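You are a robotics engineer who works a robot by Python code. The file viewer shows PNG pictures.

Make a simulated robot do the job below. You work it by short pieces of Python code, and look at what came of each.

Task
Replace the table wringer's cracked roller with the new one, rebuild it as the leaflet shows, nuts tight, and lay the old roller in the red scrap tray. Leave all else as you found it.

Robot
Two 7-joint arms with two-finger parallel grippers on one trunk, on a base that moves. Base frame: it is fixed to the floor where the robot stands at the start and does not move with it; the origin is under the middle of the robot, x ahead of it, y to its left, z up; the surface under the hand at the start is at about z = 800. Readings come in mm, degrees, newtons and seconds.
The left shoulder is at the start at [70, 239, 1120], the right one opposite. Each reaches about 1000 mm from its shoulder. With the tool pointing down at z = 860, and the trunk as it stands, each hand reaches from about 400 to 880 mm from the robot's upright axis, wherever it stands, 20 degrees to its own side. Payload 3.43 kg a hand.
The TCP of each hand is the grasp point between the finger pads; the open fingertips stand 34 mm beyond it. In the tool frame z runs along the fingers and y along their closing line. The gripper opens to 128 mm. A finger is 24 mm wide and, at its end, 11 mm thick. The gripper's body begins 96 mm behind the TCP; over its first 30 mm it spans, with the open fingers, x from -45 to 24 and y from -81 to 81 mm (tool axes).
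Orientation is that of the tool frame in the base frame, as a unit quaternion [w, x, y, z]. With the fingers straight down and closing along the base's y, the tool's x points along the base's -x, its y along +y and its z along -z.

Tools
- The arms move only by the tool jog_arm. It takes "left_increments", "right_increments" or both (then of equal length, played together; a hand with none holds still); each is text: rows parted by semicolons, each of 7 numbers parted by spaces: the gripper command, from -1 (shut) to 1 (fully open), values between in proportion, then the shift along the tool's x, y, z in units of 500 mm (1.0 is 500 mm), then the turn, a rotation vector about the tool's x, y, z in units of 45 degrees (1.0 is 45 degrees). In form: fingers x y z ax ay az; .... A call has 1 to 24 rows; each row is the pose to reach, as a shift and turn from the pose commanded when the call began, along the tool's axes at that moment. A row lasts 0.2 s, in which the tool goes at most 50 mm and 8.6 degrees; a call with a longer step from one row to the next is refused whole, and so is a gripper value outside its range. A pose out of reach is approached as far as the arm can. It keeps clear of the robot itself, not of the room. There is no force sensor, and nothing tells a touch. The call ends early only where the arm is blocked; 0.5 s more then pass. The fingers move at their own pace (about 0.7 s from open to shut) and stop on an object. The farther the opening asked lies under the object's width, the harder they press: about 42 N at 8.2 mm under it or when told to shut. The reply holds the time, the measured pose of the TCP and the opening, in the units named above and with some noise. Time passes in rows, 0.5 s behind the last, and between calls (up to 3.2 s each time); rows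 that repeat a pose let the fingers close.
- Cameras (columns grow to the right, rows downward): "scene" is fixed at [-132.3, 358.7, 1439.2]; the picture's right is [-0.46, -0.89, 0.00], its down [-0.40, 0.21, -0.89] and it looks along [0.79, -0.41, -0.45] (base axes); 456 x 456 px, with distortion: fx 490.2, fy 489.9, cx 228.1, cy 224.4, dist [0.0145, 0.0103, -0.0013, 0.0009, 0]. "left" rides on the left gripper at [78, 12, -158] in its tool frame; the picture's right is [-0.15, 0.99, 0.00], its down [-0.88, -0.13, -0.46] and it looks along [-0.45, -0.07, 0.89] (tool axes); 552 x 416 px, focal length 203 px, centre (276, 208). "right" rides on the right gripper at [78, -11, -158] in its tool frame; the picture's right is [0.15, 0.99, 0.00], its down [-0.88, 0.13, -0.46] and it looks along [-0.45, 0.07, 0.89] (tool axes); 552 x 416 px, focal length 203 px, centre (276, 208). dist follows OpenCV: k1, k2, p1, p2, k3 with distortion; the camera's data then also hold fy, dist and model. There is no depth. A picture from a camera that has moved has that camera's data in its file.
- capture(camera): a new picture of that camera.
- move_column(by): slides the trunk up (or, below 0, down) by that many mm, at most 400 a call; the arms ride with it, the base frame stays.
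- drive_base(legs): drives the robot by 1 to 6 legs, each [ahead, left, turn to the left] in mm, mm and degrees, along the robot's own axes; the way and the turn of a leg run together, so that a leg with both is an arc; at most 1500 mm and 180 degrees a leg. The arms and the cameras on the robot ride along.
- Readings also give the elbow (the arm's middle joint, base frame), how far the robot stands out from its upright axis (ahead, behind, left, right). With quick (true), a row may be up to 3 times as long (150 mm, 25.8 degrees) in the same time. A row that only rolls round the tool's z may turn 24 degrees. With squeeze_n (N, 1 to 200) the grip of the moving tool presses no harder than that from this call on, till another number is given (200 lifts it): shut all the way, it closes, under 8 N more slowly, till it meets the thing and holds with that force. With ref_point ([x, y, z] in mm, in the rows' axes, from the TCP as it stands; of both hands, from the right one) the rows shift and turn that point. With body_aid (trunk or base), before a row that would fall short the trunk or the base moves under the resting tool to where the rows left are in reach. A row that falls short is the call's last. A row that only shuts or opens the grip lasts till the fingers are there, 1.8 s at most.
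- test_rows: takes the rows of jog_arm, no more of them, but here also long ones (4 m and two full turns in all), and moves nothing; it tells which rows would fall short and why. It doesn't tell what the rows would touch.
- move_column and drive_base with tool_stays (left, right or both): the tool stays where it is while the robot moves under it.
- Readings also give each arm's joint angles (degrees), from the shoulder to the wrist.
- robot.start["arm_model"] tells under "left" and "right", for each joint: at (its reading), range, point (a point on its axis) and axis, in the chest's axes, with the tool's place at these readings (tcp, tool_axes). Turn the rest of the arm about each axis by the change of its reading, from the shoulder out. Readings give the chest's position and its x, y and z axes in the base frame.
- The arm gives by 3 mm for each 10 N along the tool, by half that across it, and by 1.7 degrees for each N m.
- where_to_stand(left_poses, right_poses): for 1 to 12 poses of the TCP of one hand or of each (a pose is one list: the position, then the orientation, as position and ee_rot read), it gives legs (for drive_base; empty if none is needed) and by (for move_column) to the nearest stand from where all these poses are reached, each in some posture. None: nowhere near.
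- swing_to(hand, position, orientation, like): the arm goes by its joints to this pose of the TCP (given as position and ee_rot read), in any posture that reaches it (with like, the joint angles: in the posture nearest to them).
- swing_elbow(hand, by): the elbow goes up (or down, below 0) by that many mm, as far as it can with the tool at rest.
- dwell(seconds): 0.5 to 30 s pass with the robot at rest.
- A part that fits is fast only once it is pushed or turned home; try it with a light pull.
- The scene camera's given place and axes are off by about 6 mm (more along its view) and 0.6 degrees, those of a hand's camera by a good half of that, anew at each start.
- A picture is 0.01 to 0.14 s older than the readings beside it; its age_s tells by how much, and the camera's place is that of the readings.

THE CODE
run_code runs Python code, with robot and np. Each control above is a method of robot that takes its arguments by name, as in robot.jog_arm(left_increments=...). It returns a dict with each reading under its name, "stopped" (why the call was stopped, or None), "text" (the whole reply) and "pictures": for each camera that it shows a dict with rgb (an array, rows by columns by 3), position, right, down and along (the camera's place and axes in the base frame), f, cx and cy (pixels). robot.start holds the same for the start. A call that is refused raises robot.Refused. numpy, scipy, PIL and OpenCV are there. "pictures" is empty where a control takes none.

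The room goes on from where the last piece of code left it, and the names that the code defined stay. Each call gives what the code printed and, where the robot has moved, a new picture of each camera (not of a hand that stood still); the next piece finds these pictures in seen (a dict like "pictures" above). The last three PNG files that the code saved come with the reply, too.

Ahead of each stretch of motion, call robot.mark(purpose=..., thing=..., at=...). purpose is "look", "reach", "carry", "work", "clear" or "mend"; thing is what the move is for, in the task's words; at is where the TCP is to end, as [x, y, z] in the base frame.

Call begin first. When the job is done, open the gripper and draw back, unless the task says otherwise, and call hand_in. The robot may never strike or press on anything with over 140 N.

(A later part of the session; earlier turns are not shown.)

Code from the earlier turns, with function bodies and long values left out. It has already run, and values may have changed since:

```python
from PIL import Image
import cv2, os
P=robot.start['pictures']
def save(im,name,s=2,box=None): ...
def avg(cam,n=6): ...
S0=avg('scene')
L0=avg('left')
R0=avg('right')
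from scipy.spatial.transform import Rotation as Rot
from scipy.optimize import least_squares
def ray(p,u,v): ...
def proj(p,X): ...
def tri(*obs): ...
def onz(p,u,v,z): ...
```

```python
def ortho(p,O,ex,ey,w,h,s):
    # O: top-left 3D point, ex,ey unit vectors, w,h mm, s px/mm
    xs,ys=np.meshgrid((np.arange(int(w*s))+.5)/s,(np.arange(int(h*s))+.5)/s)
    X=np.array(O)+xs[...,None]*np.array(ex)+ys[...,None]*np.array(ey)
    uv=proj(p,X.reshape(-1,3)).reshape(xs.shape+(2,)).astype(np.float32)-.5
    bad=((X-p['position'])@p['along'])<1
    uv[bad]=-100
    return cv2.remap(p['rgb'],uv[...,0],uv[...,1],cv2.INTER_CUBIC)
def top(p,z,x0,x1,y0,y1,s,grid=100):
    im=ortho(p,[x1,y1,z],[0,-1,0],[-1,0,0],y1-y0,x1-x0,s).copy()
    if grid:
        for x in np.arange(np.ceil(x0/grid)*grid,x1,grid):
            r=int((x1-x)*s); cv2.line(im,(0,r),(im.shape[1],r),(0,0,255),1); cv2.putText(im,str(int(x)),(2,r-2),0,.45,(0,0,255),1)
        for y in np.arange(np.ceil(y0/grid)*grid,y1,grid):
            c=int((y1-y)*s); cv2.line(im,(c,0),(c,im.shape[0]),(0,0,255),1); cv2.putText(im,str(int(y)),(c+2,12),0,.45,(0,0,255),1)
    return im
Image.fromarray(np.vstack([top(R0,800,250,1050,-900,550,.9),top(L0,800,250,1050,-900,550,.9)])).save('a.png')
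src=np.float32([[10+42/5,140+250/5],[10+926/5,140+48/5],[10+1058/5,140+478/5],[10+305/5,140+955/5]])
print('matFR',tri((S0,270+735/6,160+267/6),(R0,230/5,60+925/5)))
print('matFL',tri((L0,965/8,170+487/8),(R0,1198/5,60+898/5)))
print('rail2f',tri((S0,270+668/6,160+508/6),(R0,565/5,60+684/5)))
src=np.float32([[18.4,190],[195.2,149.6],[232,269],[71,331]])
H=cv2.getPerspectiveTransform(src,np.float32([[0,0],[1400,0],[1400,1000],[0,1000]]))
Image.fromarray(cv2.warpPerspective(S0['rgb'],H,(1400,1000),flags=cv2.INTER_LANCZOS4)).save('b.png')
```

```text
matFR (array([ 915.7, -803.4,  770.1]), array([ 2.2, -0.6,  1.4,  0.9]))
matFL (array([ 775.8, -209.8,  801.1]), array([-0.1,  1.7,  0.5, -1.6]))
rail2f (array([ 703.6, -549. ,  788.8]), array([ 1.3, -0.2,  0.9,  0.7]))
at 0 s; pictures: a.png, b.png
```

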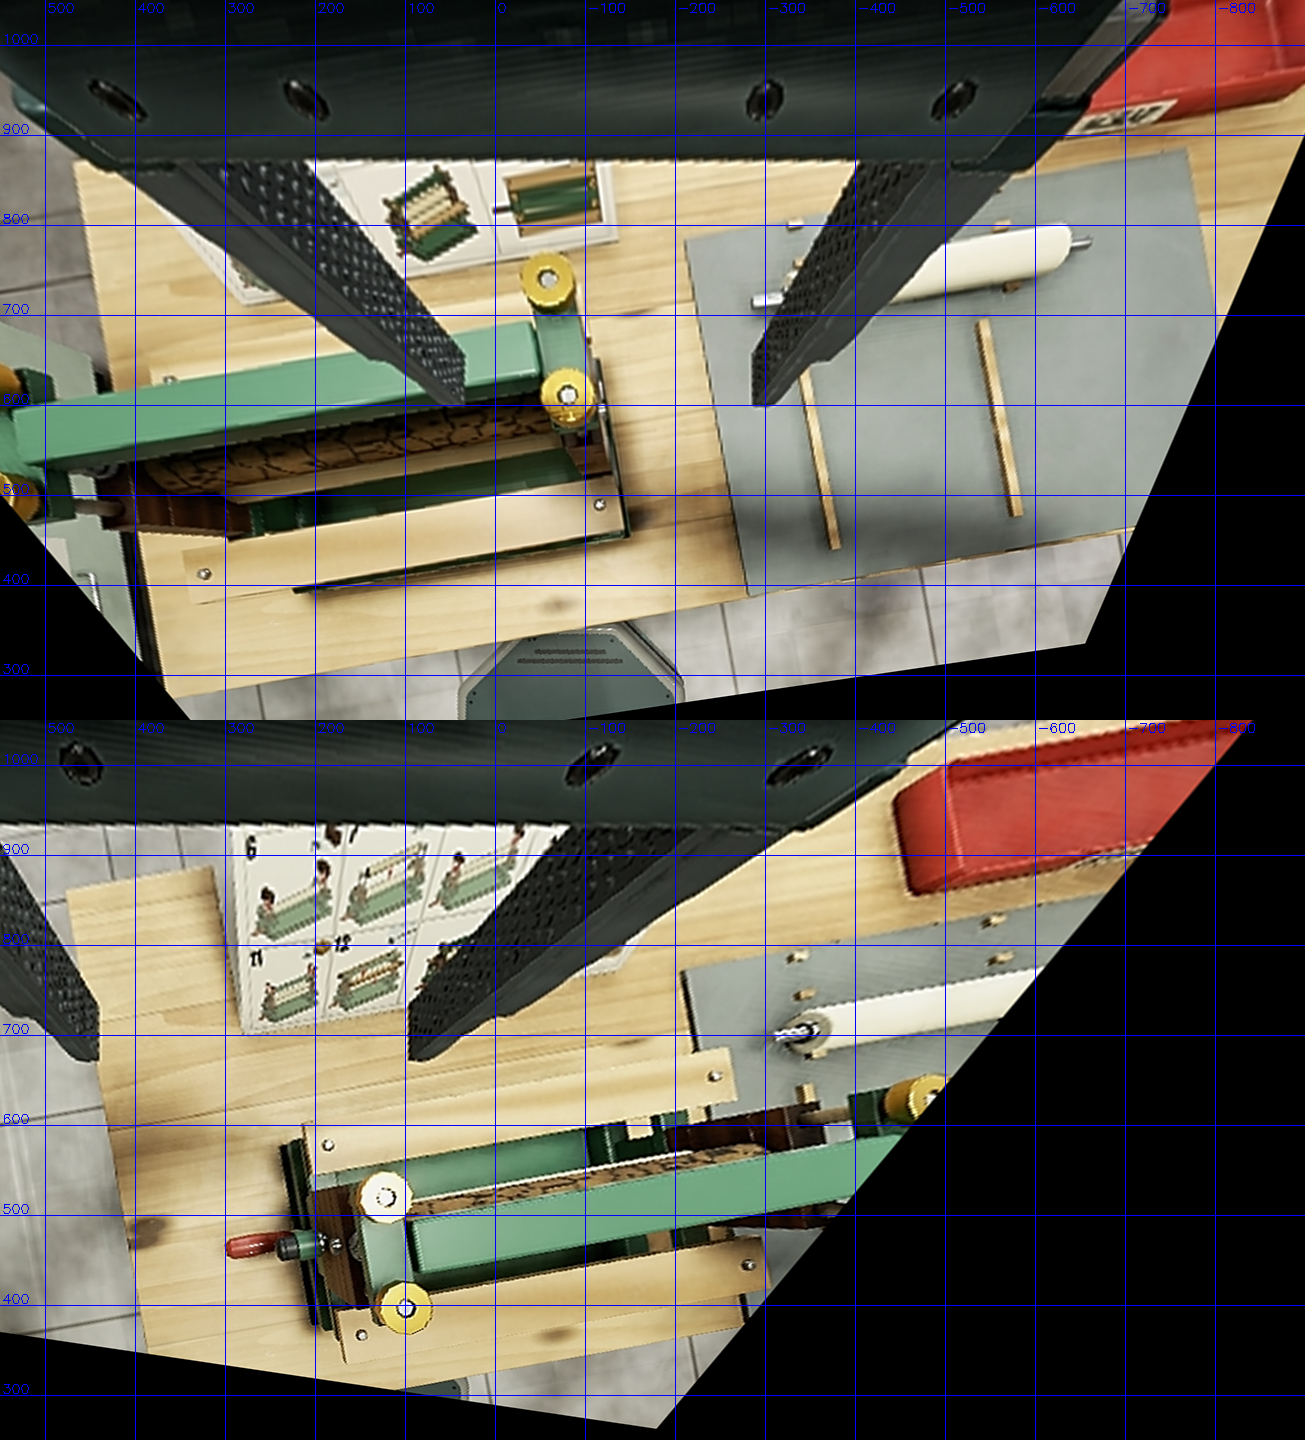

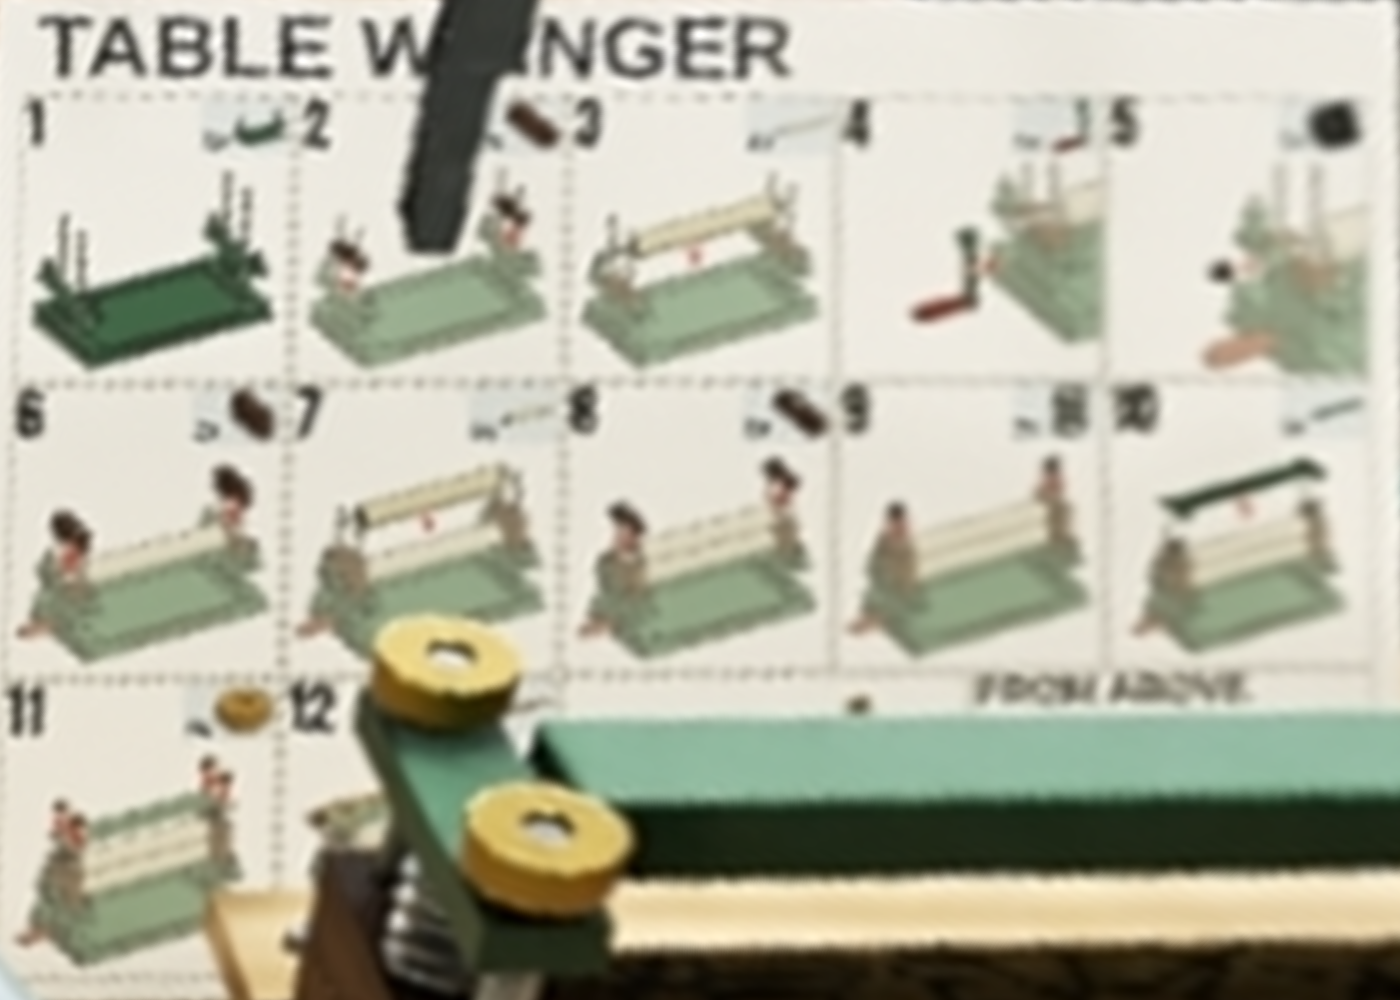

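```python
AM=robot.start['arm_model']
def fk(h,q):
    m=AM[h];R=np.eye(3);t=np.zeros(3);pts=[]
    for i in range(7):
        a=np.array(m['axis'][i]);a=a/np.linalg.norm(a);p=np.array(m['point'][i])
        pts.append(R@p+t)
        Ri=Rot.from_rotvec(a*np.radians(q[i]-m['at'][i])).as_matrix()
        t=R@(p-Ri@p)+t;R=R@Ri
    return R@np.array(m['tcp'])+t,R@np.array(m['tool_axes']).T,pts
RD=np.array([[-1,0,0],[0,1,0],[0,0,-1.]])
def Rz(a): return Rot.from_euler('z',a,degrees=True).as_matrix()
def Ry(a): return Rot.from_euler('y',a,degrees=True).as_matrix()
def Rx(a): return Rot.from_euler('x',a,degrees=True).as_matrix()
def down(yaw): return Rz(yaw)@RD
def ik(h,P,R,stand,q0=None):
    bx,by,hd,cz=stand
    Pc=Rz(-hd)@(np.array(P,float)-[bx,by,cz])-[5,0,0];Rc=Rz(-hd)@R
    rg=np.array(AM[h]['range']);mid=rg.mean(1);hw=(rg[:,1]-rg[:,0])/2
    q0=np.clip(AM[h]['at'] if q0 is None else q0,rg[:,0]+1,rg[:,1]-1)
    def f(q):
        p,r,_=fk(h,q)
        return np.concatenate([p-Pc,Rot.from_matrix(r@Rc.T).as_rotvec()*300,(((q-mid)/hw)**3*1.0)[:6]])
    s=least_squares(f,q0,bounds=(rg[:,0],rg[:,1]),max_nfev=60)
    return s.x,np.linalg.norm(s.fun[:6]),fk(h,s.x)[2][3]
T=[('left',(452,198,1065),10,0),('left',(452,198,1150),10,0),('left',(518,208,1065),10,0),('left',(600,340,830),10,0),('right',(513,-118,1065),10,0),('right',(513,-118,1150),10,0),('right',(515,45,1150),100,0),('right',(470,-300,830),10,0),('right',(790,-440,850),100,0),('right',(950,-660,850),100,25)]
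for st in [(0,0,0,1270),(65,-195,10,1200),(65,-195,10,1280),(65,-195,10,1350)]:
    print(st)
    for h,p,yaw,tl in T:
        R=Rz(10)@Ry(-tl)@Rz(-10)@down(yaw)
        q,e,el=ik(h,p,R,st);print('  ',h,p,q.round(0),round(e,1),el.round(0))
```

```text
(0, 0, 0, 1270)
   left (452, 198, 1065) [ 104.   46. -102.  131.  -84.   83.  -87.] 0.0 [377. 526.  70.]
   left (452, 198, 1150) [ 115.   46. -101.  128.  -72.   86.  -90.] 0.0 [359. 524. 132.]
   left (518, 208, 1065) [ 103.   45. -102.  119.  -83.   83.  -97.] 0.0 [384. 519.  68.]
   left (600, 340, 830) [  70.   50.  -93.   93. -104.   73. -124.] 0.0 [ 348.  546. -100.]
   right (513, -118, 1065) [ 104.   33. -103.  117.  -82.   80. -107.] 0.0 [ 434. -444.   83.]
   right (513, -118, 1150) [ 114.   32. -102.  115.  -71.   83. -111.] 0.0 [ 415. -442.  147.]
   right (515, 45, 1150) [  85.    6.  -66.  108.  -89.  115. -172.] 54.5 [ 494. -258.  -21.]
   right (470, -300, 830) [  65.   57.  -93.  119. -114.   76. -125.] 0.0 [ 301. -581. -112.]
   right (790, -440, 850) [  93.   40. -147.   81. -147.   16. -172.] 202.6 [ 407. -500.   -9.]
   right (950, -660, 850) [  72.   32. -147.    8. -164.  -37. -156.] 147.1 [ 412. -455. -136.]
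(65, -195, 10, 1200)
   left (452, 198, 1065) [ 113.   64. -100.  128.  -76.   92. -116.] 0.0 [269. 608.  81.]
   left (452, 198, 1150) [ 125.   61. -101.  123.  -65.   97. -118.] 0.0 [262. 599. 130.]
   left (518, 208, 1065) [ 112.   58. -102.  117.  -77.   91. -122.] 0.0 [304. 585.  90.]
   left (600, 340, 830) [  77.   57.  -91.   88.  -97.   78. -148.] 0.0 [319. 580. -58.]
   right (513, -118, 1065) [ 113.   17. -100.  117.  -71.   78.  -84.] 0.0 [ 453. -335.  159.]
   right (513, -118, 1150) [122.  17. -97. 112. -61.  82. -90.] 0.0 [ 423. -338.  217.]
   right (515, 45, 1150) [  93.   -8.  -65.   88.  -87.  115. -172.] 4.8 [ 483. -149.   42.]
   right (470, -300, 830) [  78.   43. -104.  138. -112.   82.  -82.] 0.0 [ 393. -507.  -77.]
   right (790, -440, 850) [ 109.   38. -147.  109. -120.   44. -172.] 145.4 [ 406. -487.   88.]
   right (950, -660, 850) [  72.   36. -147.    2. -164.  -56. -146.] 98.6 [ 397. -477. -134.]
(65, -195, 10, 1280)
   left (452, 198, 1065) [ 100.   65.  -98.  131.  -86.   88. -115.] 0.0 [275. 612.  32.]
   left (452, 198, 1150) [ 113.   64. -100.  128.  -75.   92. -116.] 0.0 [269. 608.  84.]
   left (518, 208, 1065) [ 100.   59. -100.  119.  -86.   86. -121.] 0.0 [310. 590.  40.]
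   left (600, 340, 830) [  68.   54.  -89.   82. -101.   72. -150.] 0.0 [ 324.  566. -103.]
   right (513, -118, 1065) [ 104.   17. -102.  119.  -82.   77.  -80.] 0.0 [ 475. -331.   94.]
   right (513, -118, 1150) [113.  17. -99. 117. -71.  78. -84.] 0.0 [ 451. -335.  163.]
   right (515, 45, 1150) [  89.   -6.  -73.   92.  -90.  107. -172.] 2.6 [ 488. -166.    8.]
   right (470, -300, 830) [  65.   42. -102.  131. -123.   82.  -86.] 0.0 [ 369. -505. -147.]
   right (790, -440, 850) [ 100.   37. -147.  102. -125.   38. -172.] 131.4 [ 419. -481.   35.]
   right (950, -660, 850) [  67.   34. -147.    2. -164.  -49. -146.] 73.4 [ 391. -463. -169.]
(65, -195, 10, 1350)
   left (452, 198, 1065) [  87.   65.  -96.  130.  -96.   84. -114.] 0.0 [278. 612. -12.]
   left (452, 198, 1150) [ 102.   65.  -99.  130.  -84.   88. -115.] 0.0 [274. 612.  42.]
   left (518, 208, 1065) [  89.   59.  -98.  118.  -94.   83. -120.] 0.0 [314. 589.  -6.]
   left (600, 340, 830) [  61.   50.  -88.   75. -103.   66. -153.] 0.0 [ 329.  546. -142.]
   right (513, -118, 1065) [  95.   16. -104.  118.  -92.   77.  -78.] 0.0 [ 485. -329.   30.]
   right (513, -118, 1150) [ 105.   17. -102.  119.  -80.   77.  -81.] 0.0 [ 471. -332.  107.]
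   right (515, 45, 1150) [  90.   -4.  -84.   94.  -90.   96. -172.] 2.2 [ 490. -178.    3.]
   right (470, -300, 830) [  55.   41. -100.  124. -131.   79.  -91.] 0.0 [ 344. -499. -199.]
   right (790, -440, 850) [  92.   35. -147.   95. -129.   33. -172.] 121.4 [ 427. -472.  -14.]
   right (950, -660, 850) [  62.   32. -147.    2. -164.  -43. -146.] 56.0 [ 383. -449. -199.]
at 0 s; pictures: none, as the robot has not moved
```

```python
T=[('left',(452,198,1065),10,0),('left',(600,340,830),10,0),('right',(513,-118,1065),10,0),('right',(515,45,1150),-80,0),('right',(515,45,980),-80,0),('right',(470,-300,830),10,0),('right',(560,-460,850),-80,0),('right',(790,-440,850),-80,0),('right',(950,-660,850),-80,0),('right',(950,-660,850),-80,25)]
for st in [(0,0,0,1200),(65,-195,10,1120),(65,-195,10,1230),(100,-250,10,1230)]:
    print(st)
    for h,p,yaw,tl in T:
        R=Rz(10)@Ry(-tl)@Rz(-10)@down(yaw)
        q0=np.array(AM[h]['at']); 
        if yaw<0:q0[6]=0
        q,e,el=ik(h,p,R,st,q0);print('  ',h,p,q.round(0),round(e,1),el.round(0))
save(R0['rgb'],'a.png',6,(220,0,440,120))
save(R0['rgb'],'b.png',10,(270,160,380,260))
save(S0['rgb'],'c.png',12,(240,195,320,275))
```

```text
(0, 0, 0, 1200)
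   left (452, 198, 1065) [ 113.   46. -101.  129.  -74.   85.  -89.] 0.0 [362. 525. 122.]
   left (600, 340, 830) [  79.   52.  -95.   98.  -99.   77. -123.] 0.0 [348. 557. -56.]
   right (513, -118, 1065) [ 112.   32. -102.  115.  -73.   82. -110.] 0.0 [ 419. -442.  136.]
   right (515, 45, 1150) [120.  10. -99.  97. -61.  83. -17.] 0.0 [ 438. -285.  209.]
   right (515, 45, 980) [ 102.   10. -102.  104.  -81.   78.   -9.] 0.0 [ 485. -286.   82.]
   right (470, -300, 830) [  75.   59.  -95.  124. -106.   80. -123.] 0.0 [ 305. -590.  -66.]
   right (560, -460, 850) [ 77.  66. -90.  99. -97.  79. -66.] 0.0 [ 264. -618.  -46.]
   right (790, -440, 850) [ 81.  29. -92.  30. -89.  81. -98.] 0.0 [ 452. -417.  -59.]
   right (950, -660, 850) [  79.   29.  -67.   10. -111.   65. -120.] 171.1 [ 449. -423.  -60.]
   right (950, -660, 850) [  76.   32.  -69.   10.  -92.   50. -127.] 115.8 [ 436. -443.  -76.]
(65, -195, 10, 1120)
   left (452, 198, 1065) [ 124.   61. -101.  123.  -66.   97. -118.] 0.0 [262. 599. 127.]
   left (600, 340, 830) [  88.   58.  -96.   91.  -91.   82. -147.] 0.0 [317. 587.  -9.]
   right (513, -118, 1065) [121.  17. -97. 112. -61.  82. -89.] 0.0 [ 425. -338.  214.]
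   right (515, 45, 1150) [127.  -5. -96.  79. -52.  89.  -8.] 0.0 [ 406. -172.  253.]
   right (515, 45, 980) [110.  -4. -98.  92. -70.  80.   3.] 0.0 [ 466. -176.  143.]
   right (470, -300, 830) [  91.   43. -103.  142.  -99.   82.  -80.] 0.0 [ 402. -506.    0.]
   right (560, -460, 850) [ 88.  69. -95. 131. -94.  86. -28.] 0.0 [ 250. -628.   -7.]
   right (790, -440, 850) [ 92.  48. -99.  84. -88.  83. -54.] 0.0 [ 376. -536.    7.]
   right (950, -660, 850) [  86.   32.  -80.   10.  -99.   84. -112.] 34.4 [ 447. -437.  -18.]
   right (950, -660, 850) [ 81.  52. -82.  48. -93.  63. -94.] 0.0 [ 353. -557.  -39.]
(65, -195, 10, 1230)
   left (452, 198, 1065) [ 108.   64. -100.  130.  -80.   90. -115.] 0.0 [272. 610.  63.]
   left (600, 340, 830) [  74.   56.  -91.   86.  -98.   75. -149.] 0.0 [321. 576. -73.]
   right (513, -118, 1065) [ 109.   17. -100.  118.  -75.   77.  -82.] 0.0 [ 462. -334.  136.]
   right (515, 45, 1150) [116.  -4. -97.  89. -63.  82.  -1.] 0.0 [ 447. -177.  187.]
   right (515, 45, 980) [  97.   -5. -100.   94.  -83.   79.    7.] 0.0 [ 487. -174.   48.]
   right (470, -300, 830) [  73.   43. -103.  136. -117.   82.  -83.] 0.0 [ 385. -507. -105.]
   right (560, -460, 850) [  68.   67.  -90.  126. -109.   79.  -29.] 0.0 [ 251. -620.  -72.]
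   right (790, -440, 850) [ 79.  46. -95.  80. -95.  76. -55.] 0.0 [ 379. -526.  -62.]
   right (950, -660, 850) [  77.   31.  -77.   10.  -98.   75. -112.] 44.2 [ 441. -434.  -77.]
   right (950, -660, 850) [  71.   47.  -79.   40.  -92.   54. -100.] 0.0 [ 365. -532.  -95.]
(100, -250, 10, 1230)
   left (452, 198, 1065) [ 106.   74.  -96.  131.  -80.   95. -123.] 0.0 [208. 642.  39.]
   left (600, 340, 830) [  70.   62.  -87.   86.  -98.   75. -155.] 0.0 [282. 602. -74.]
   right (513, -118, 1065) [110.   8. -99. 115. -74.  76. -77.] 0.0 [ 470. -269.  141.]
   right (515, 45, 1150) [116. -12. -96.  82. -62.  83.   2.] 0.0 [ 435. -118.  182.]
   right (515, 45, 980) [ 96. -13. -99.  87. -83.  80.   9.] 0.0 [ 474. -115.   40.]
   right (470, -300, 830) [  75.   31. -108.  137. -117.   83.  -71.] 0.0 [ 432. -436. -105.]
   right (560, -460, 850) [  71.   60.  -95.  132. -111.   81.  -16.] 0.0 [ 291. -596.  -80.]
   right (790, -440, 850) [ 80.  44. -96.  88. -97.  77. -45.] 0.0 [ 389. -516.  -62.]
   right (950, -660, 850) [  77.   28.  -80.   10.  -96.   79. -108.] 6.3 [ 450. -413.  -80.]
   right (950, -660, 850) [  70.   53.  -81.   61. -101.   53.  -80.] 0.0 [ 331. -564.  -92.]
at 0 s; pictures: a.png, b.png, c.png
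```

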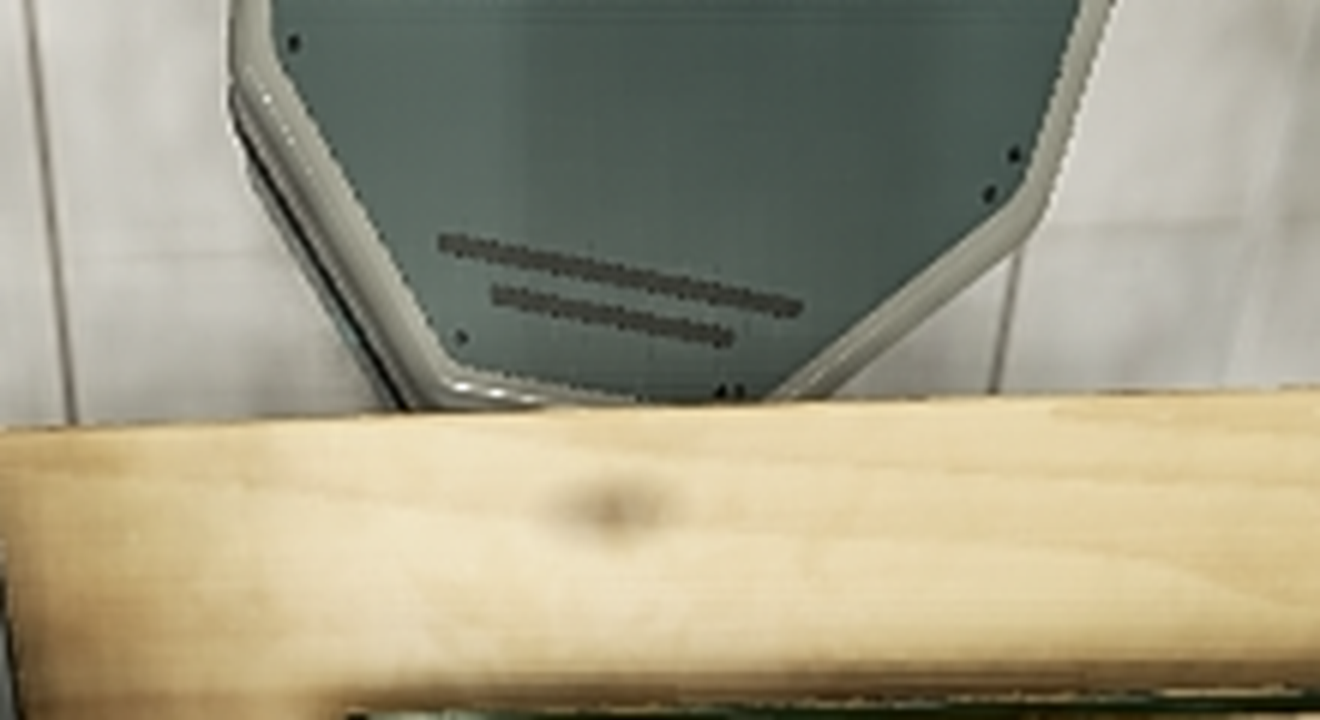

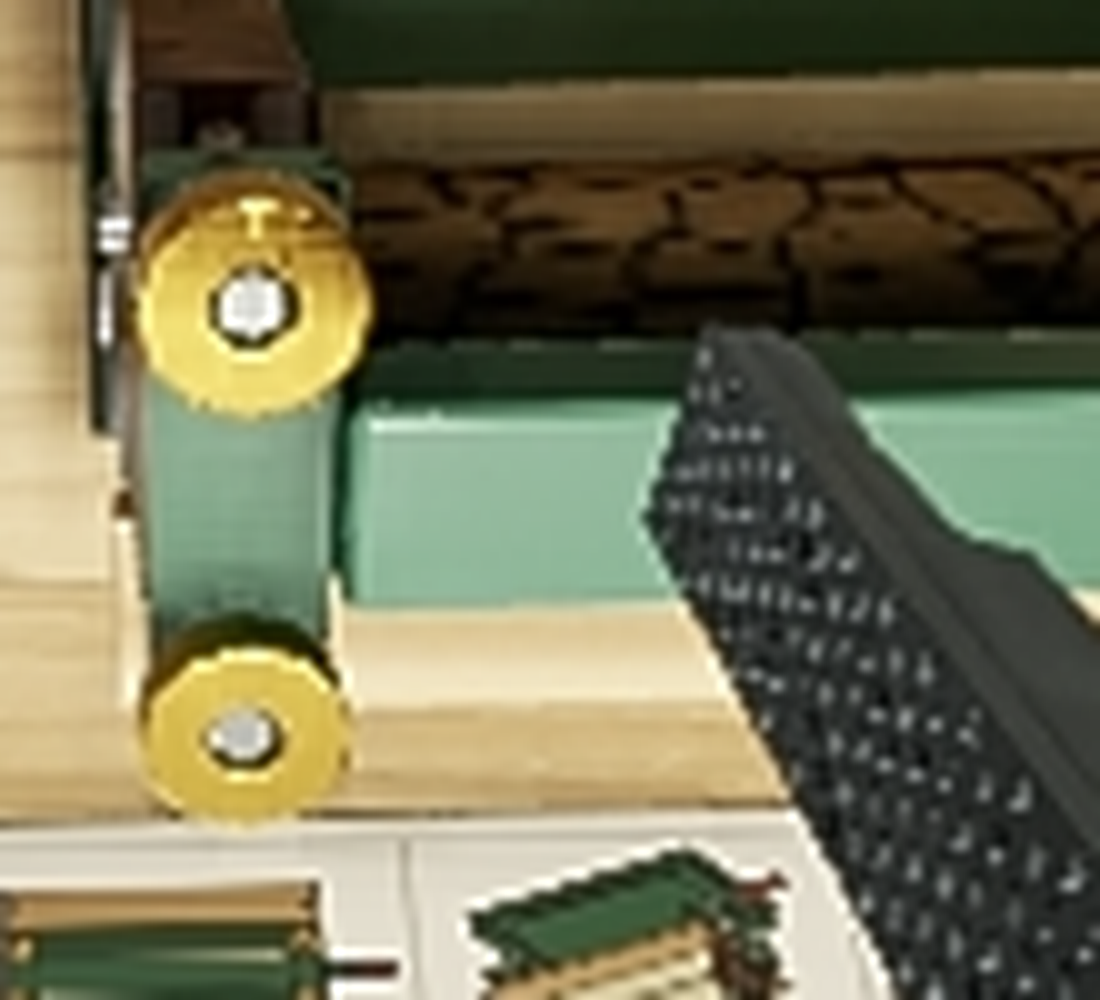

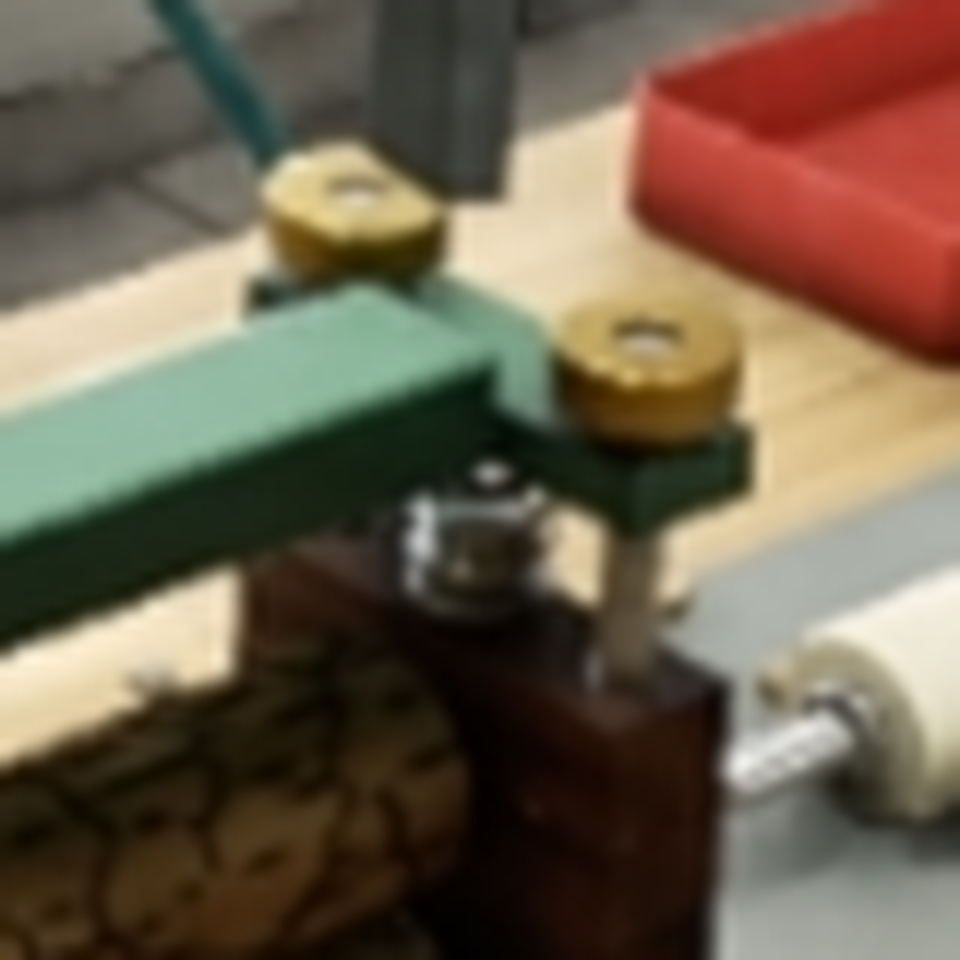

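```python
robot.mark(purpose='reach',thing='table wringer (stand square to the table)',at=[574,-272,1219])
def show(r):
    print('stop',r['stopped'],'t',r['clock'])
    for h in('left','right'):
        R=qR(r[h+'_ee_rot']); yaw,tx,ty=ypr(R)
        print(h,np.array(r[h+'_position']),'yaw %.1f tilt %.2f %.2f'%(yaw,tx,ty),'w',r[h+'_grip_width'],'q',np.array(r[h+'_joint angles']))
def qR(q): return Rot.from_quat([q[1],q[2],q[3],q[0]]).as_matrix()
def ypr(R):
    M=R@RD.T; yaw=np.degrees(np.arctan2(M[1,0]-M[0,1],M[0,0]+M[1,1])); z=R[:,2]
    return yaw,np.degrees(np.arcsin(z[0])),np.degrees(np.arcsin(z[1]))
r=robot.move_column(by=100); show(r)
r=robot.drive_base(legs=[[36,-219,10]]); show(r); print(r['text'])
c=robot.capture(camera='right'); print(c.keys()); print(c['text'])
```

```text
stop None t 2.0
left [ 585.8  286.8 1246.8] yaw 0.1 tilt 0.00 -0.23 w 128.1 q [ 108.6   43.9  -76.2   93.4  -73.7  115.2 -125.1]
right [ 501.9 -145.4 1217.6] yaw 0.0 tilt -0.11 -0.11 w 127.7 q [100.6  32.1 -64.7 110.4 -69.2 115.  -95. ]
stop None t 4.2
left [ 583.3  166.1 1248.4] yaw 10.1 tilt 0.00 0.00 w 128.1 q [ 108.7   43.8  -76.2   93.3  -73.7  115.2 -125.1]
right [ 573.7 -272.1 1218.9] yaw 10.0 tilt -0.11 -0.01 w 127.7 q [100.6  32.1 -64.6 110.3 -69.2 115.1 -95. ]
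clock: 4.2
left_position: [583.3, 166.1, 1248.4]
left_ee_rot: [0.0, -0.088, 0.996, 0.0]
left_grip_width: 128.1
left_joint angles: [108.7, 43.8, -76.2, 93.3, -73.7, 115.2, -125.1]
left_elbow: [341.5, 356.8, 1331.3]
right_position: [573.7, -272.1, 1218.9]
right_ee_rot: [-0.001, -0.087, 0.996, 0.0]
right_grip_width: 127.7
right_joint angles: [100.6, 32.1, -64.6, 110.3, -69.2, 115.1, -95.0]
right_elbow: [565.4, -576.1, 1305.5]
trunk travel left (down, up): [-701.0, 239.0]
robot x, y, heading: [55.0, -215.4, 9.7]
stands out: [643.0, 299.0, 593.0, 522.0]
chest position: [59.7, -214.1, 1220.1]
chest axes: [[0.985, 0.1724, -0.0043], [-0.1724, 0.985, 0.0004], [0.0043, 0.0003, 1.0]]
dict_keys(['stopped', 'text', 'taken', 'pictures'])
taken
at 4 s; pictures: scene, right, left
```

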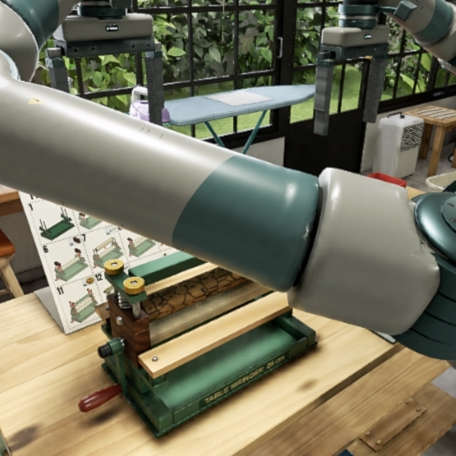

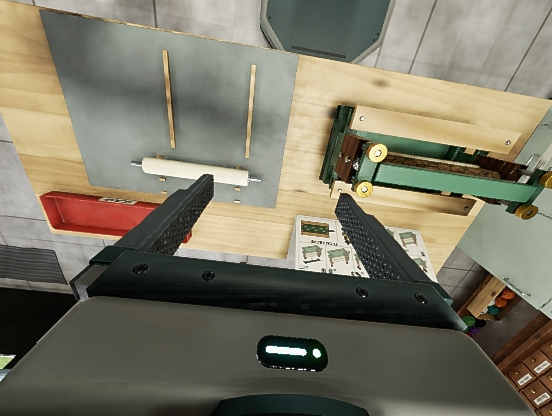

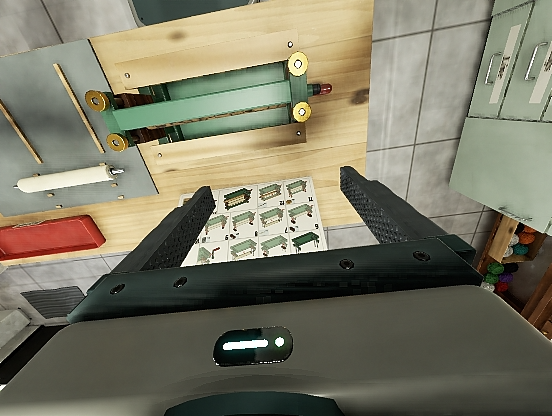

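```python
last=r
S1=avg('scene');L1=avg('left');R1=avg('right')
for p in (L1,R1,seen['left'],seen['right']): print(p['position'],np.round(p['along'],4).tolist(),np.round(p['right'],4).tolist())
save(L1['rgb'],'a.png',5,(70,20,350,200))
save(R1['rgb'],'b.png',6,(315,90,552,235))
save(S1['rgb'],'c.png',5,(70,240,330,445))
```

```text
[ 504.7  166.1 1407. ] [0.4532, 0.0132, -0.8913] [-0.0273, 0.9996, 0.0009]
[ 500.7 -297.8 1376.7] [0.4307, 0.1439, -0.891] [-0.3152, 0.9491, 0.0009]
[ 504.7  166.1 1407. ] [0.4532, 0.0132, -0.8913] [-0.0273, 0.9996, 0.0009]
[ 500.7 -297.8 1376.7] [0.4307, 0.1439, -0.891] [-0.3152, 0.9491, 0.0009]
at 4 s; pictures: a.png, b.png, c.png
```

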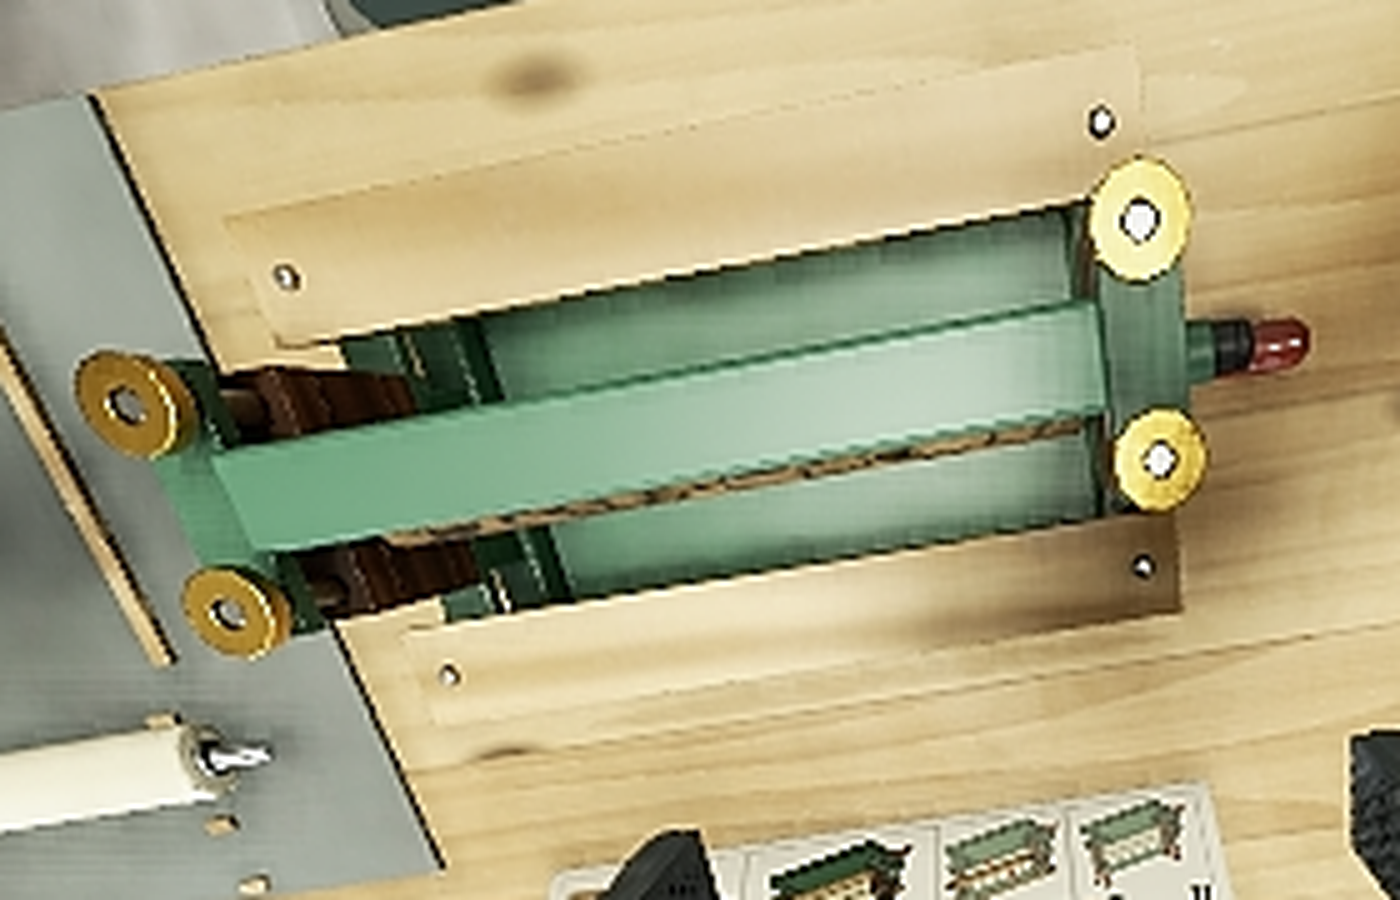

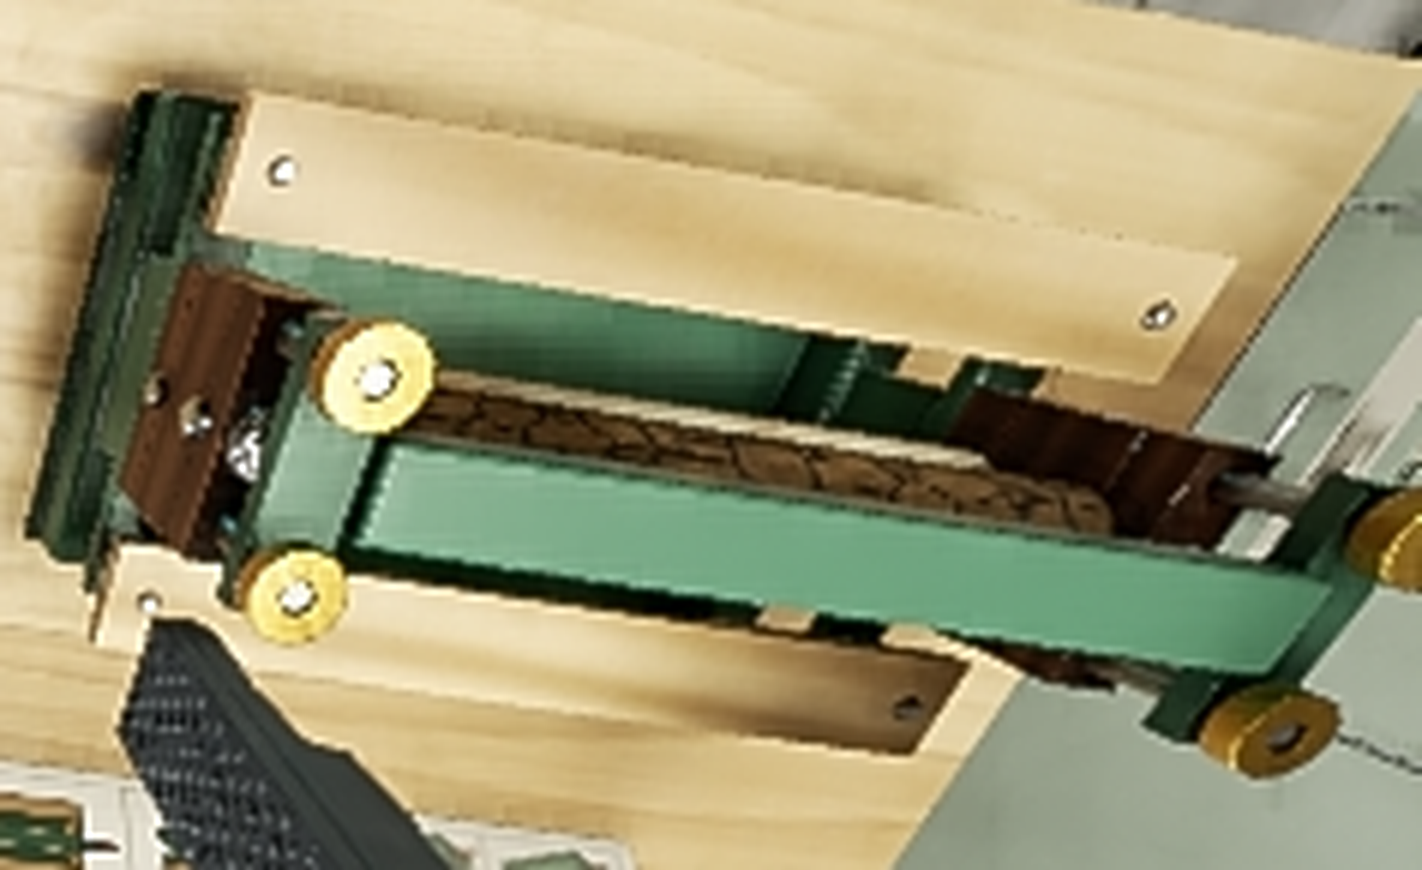

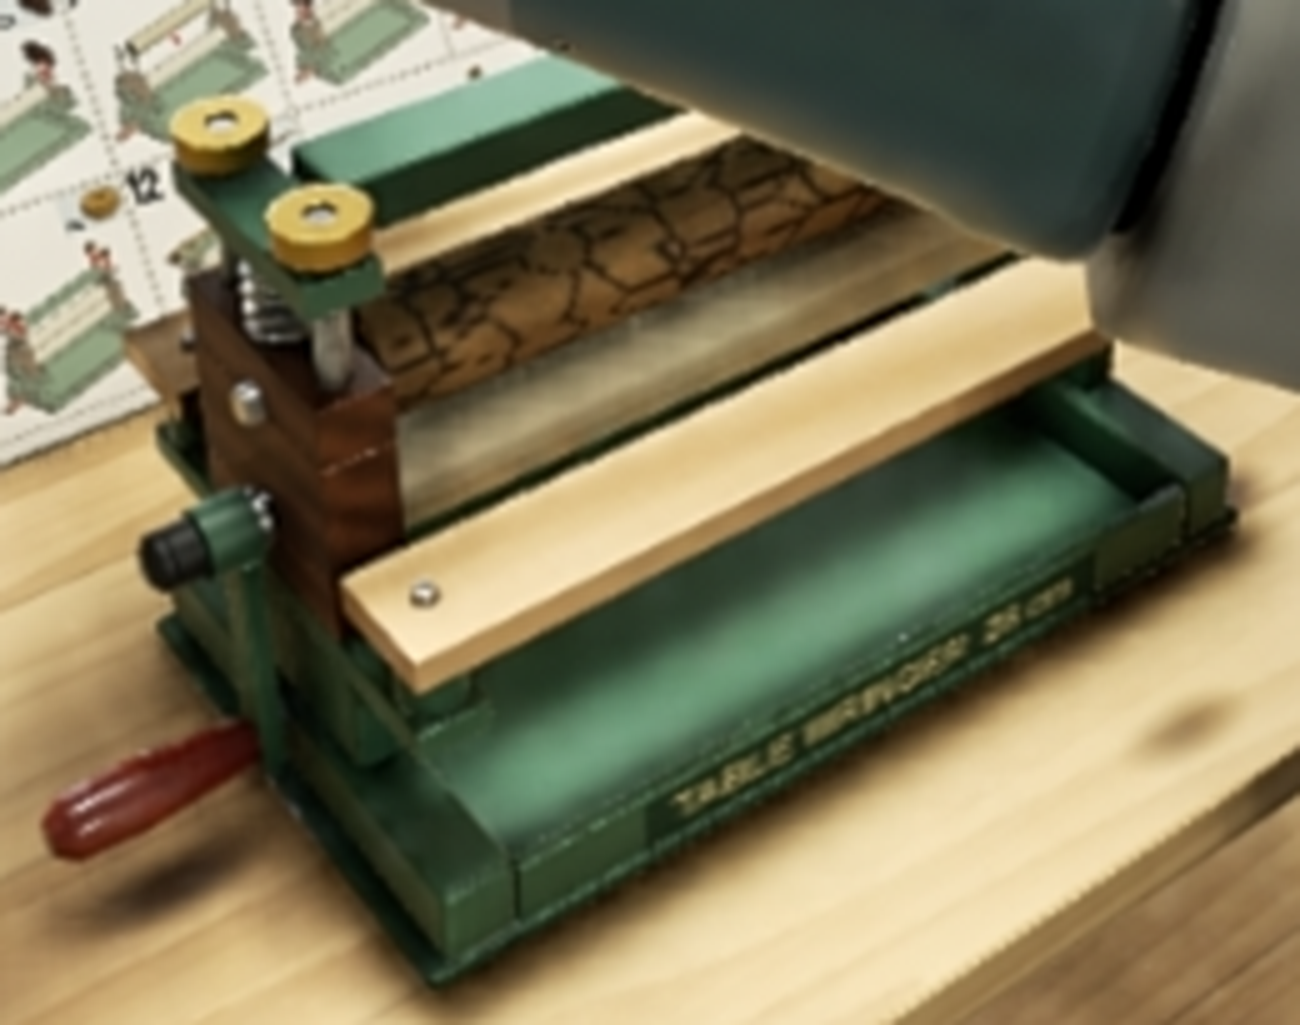

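```python
def crop(p,box,s,ticks=10):
    im=p['rgb'] if isinstance(p,dict) else p
    x0,y0,x1,y1=[int(b) for b in box]
    o=np.array(Image.fromarray(im).crop((x0,y0,x1,y1)).resize(((x1-x0)*s,(y1-y0)*s),Image.BICUBIC))
    return o
def mosaic(ims,name,cols=2):
    h=max(i.shape[0] for i in ims);w=max(i.shape[1] for i in ims);rows=(len(ims)+cols-1)//cols
    o=np.zeros((rows*h,cols*w,3),np.uint8)
    for k,i in enumerate(ims): o[(k//cols)*h:(k//cols)*h+i.shape[0],(k%cols)*w:(k%cols)*w+i.shape[1]]=i
    Image.fromarray(o).save(name)
def gam(im,g=.6): return (255*(im/255.)**g).astype(np.uint8)
mosaic([gam(crop(R1,(180,165,230,215),12)),gam(crop(R1,(322,180,372,230),12)),gam(crop(L1,(180,175,230,225),12)),gam(crop(L1,(325,155,375,205),12))],'a.png')
save(R1['rgb'],'b.png',5,(30,0,310,250))
save(L1['rgb'],'c.png',7,(0,30,180,270))
```

```text
at 4 s; pictures: a.png, b.png, c.png
```

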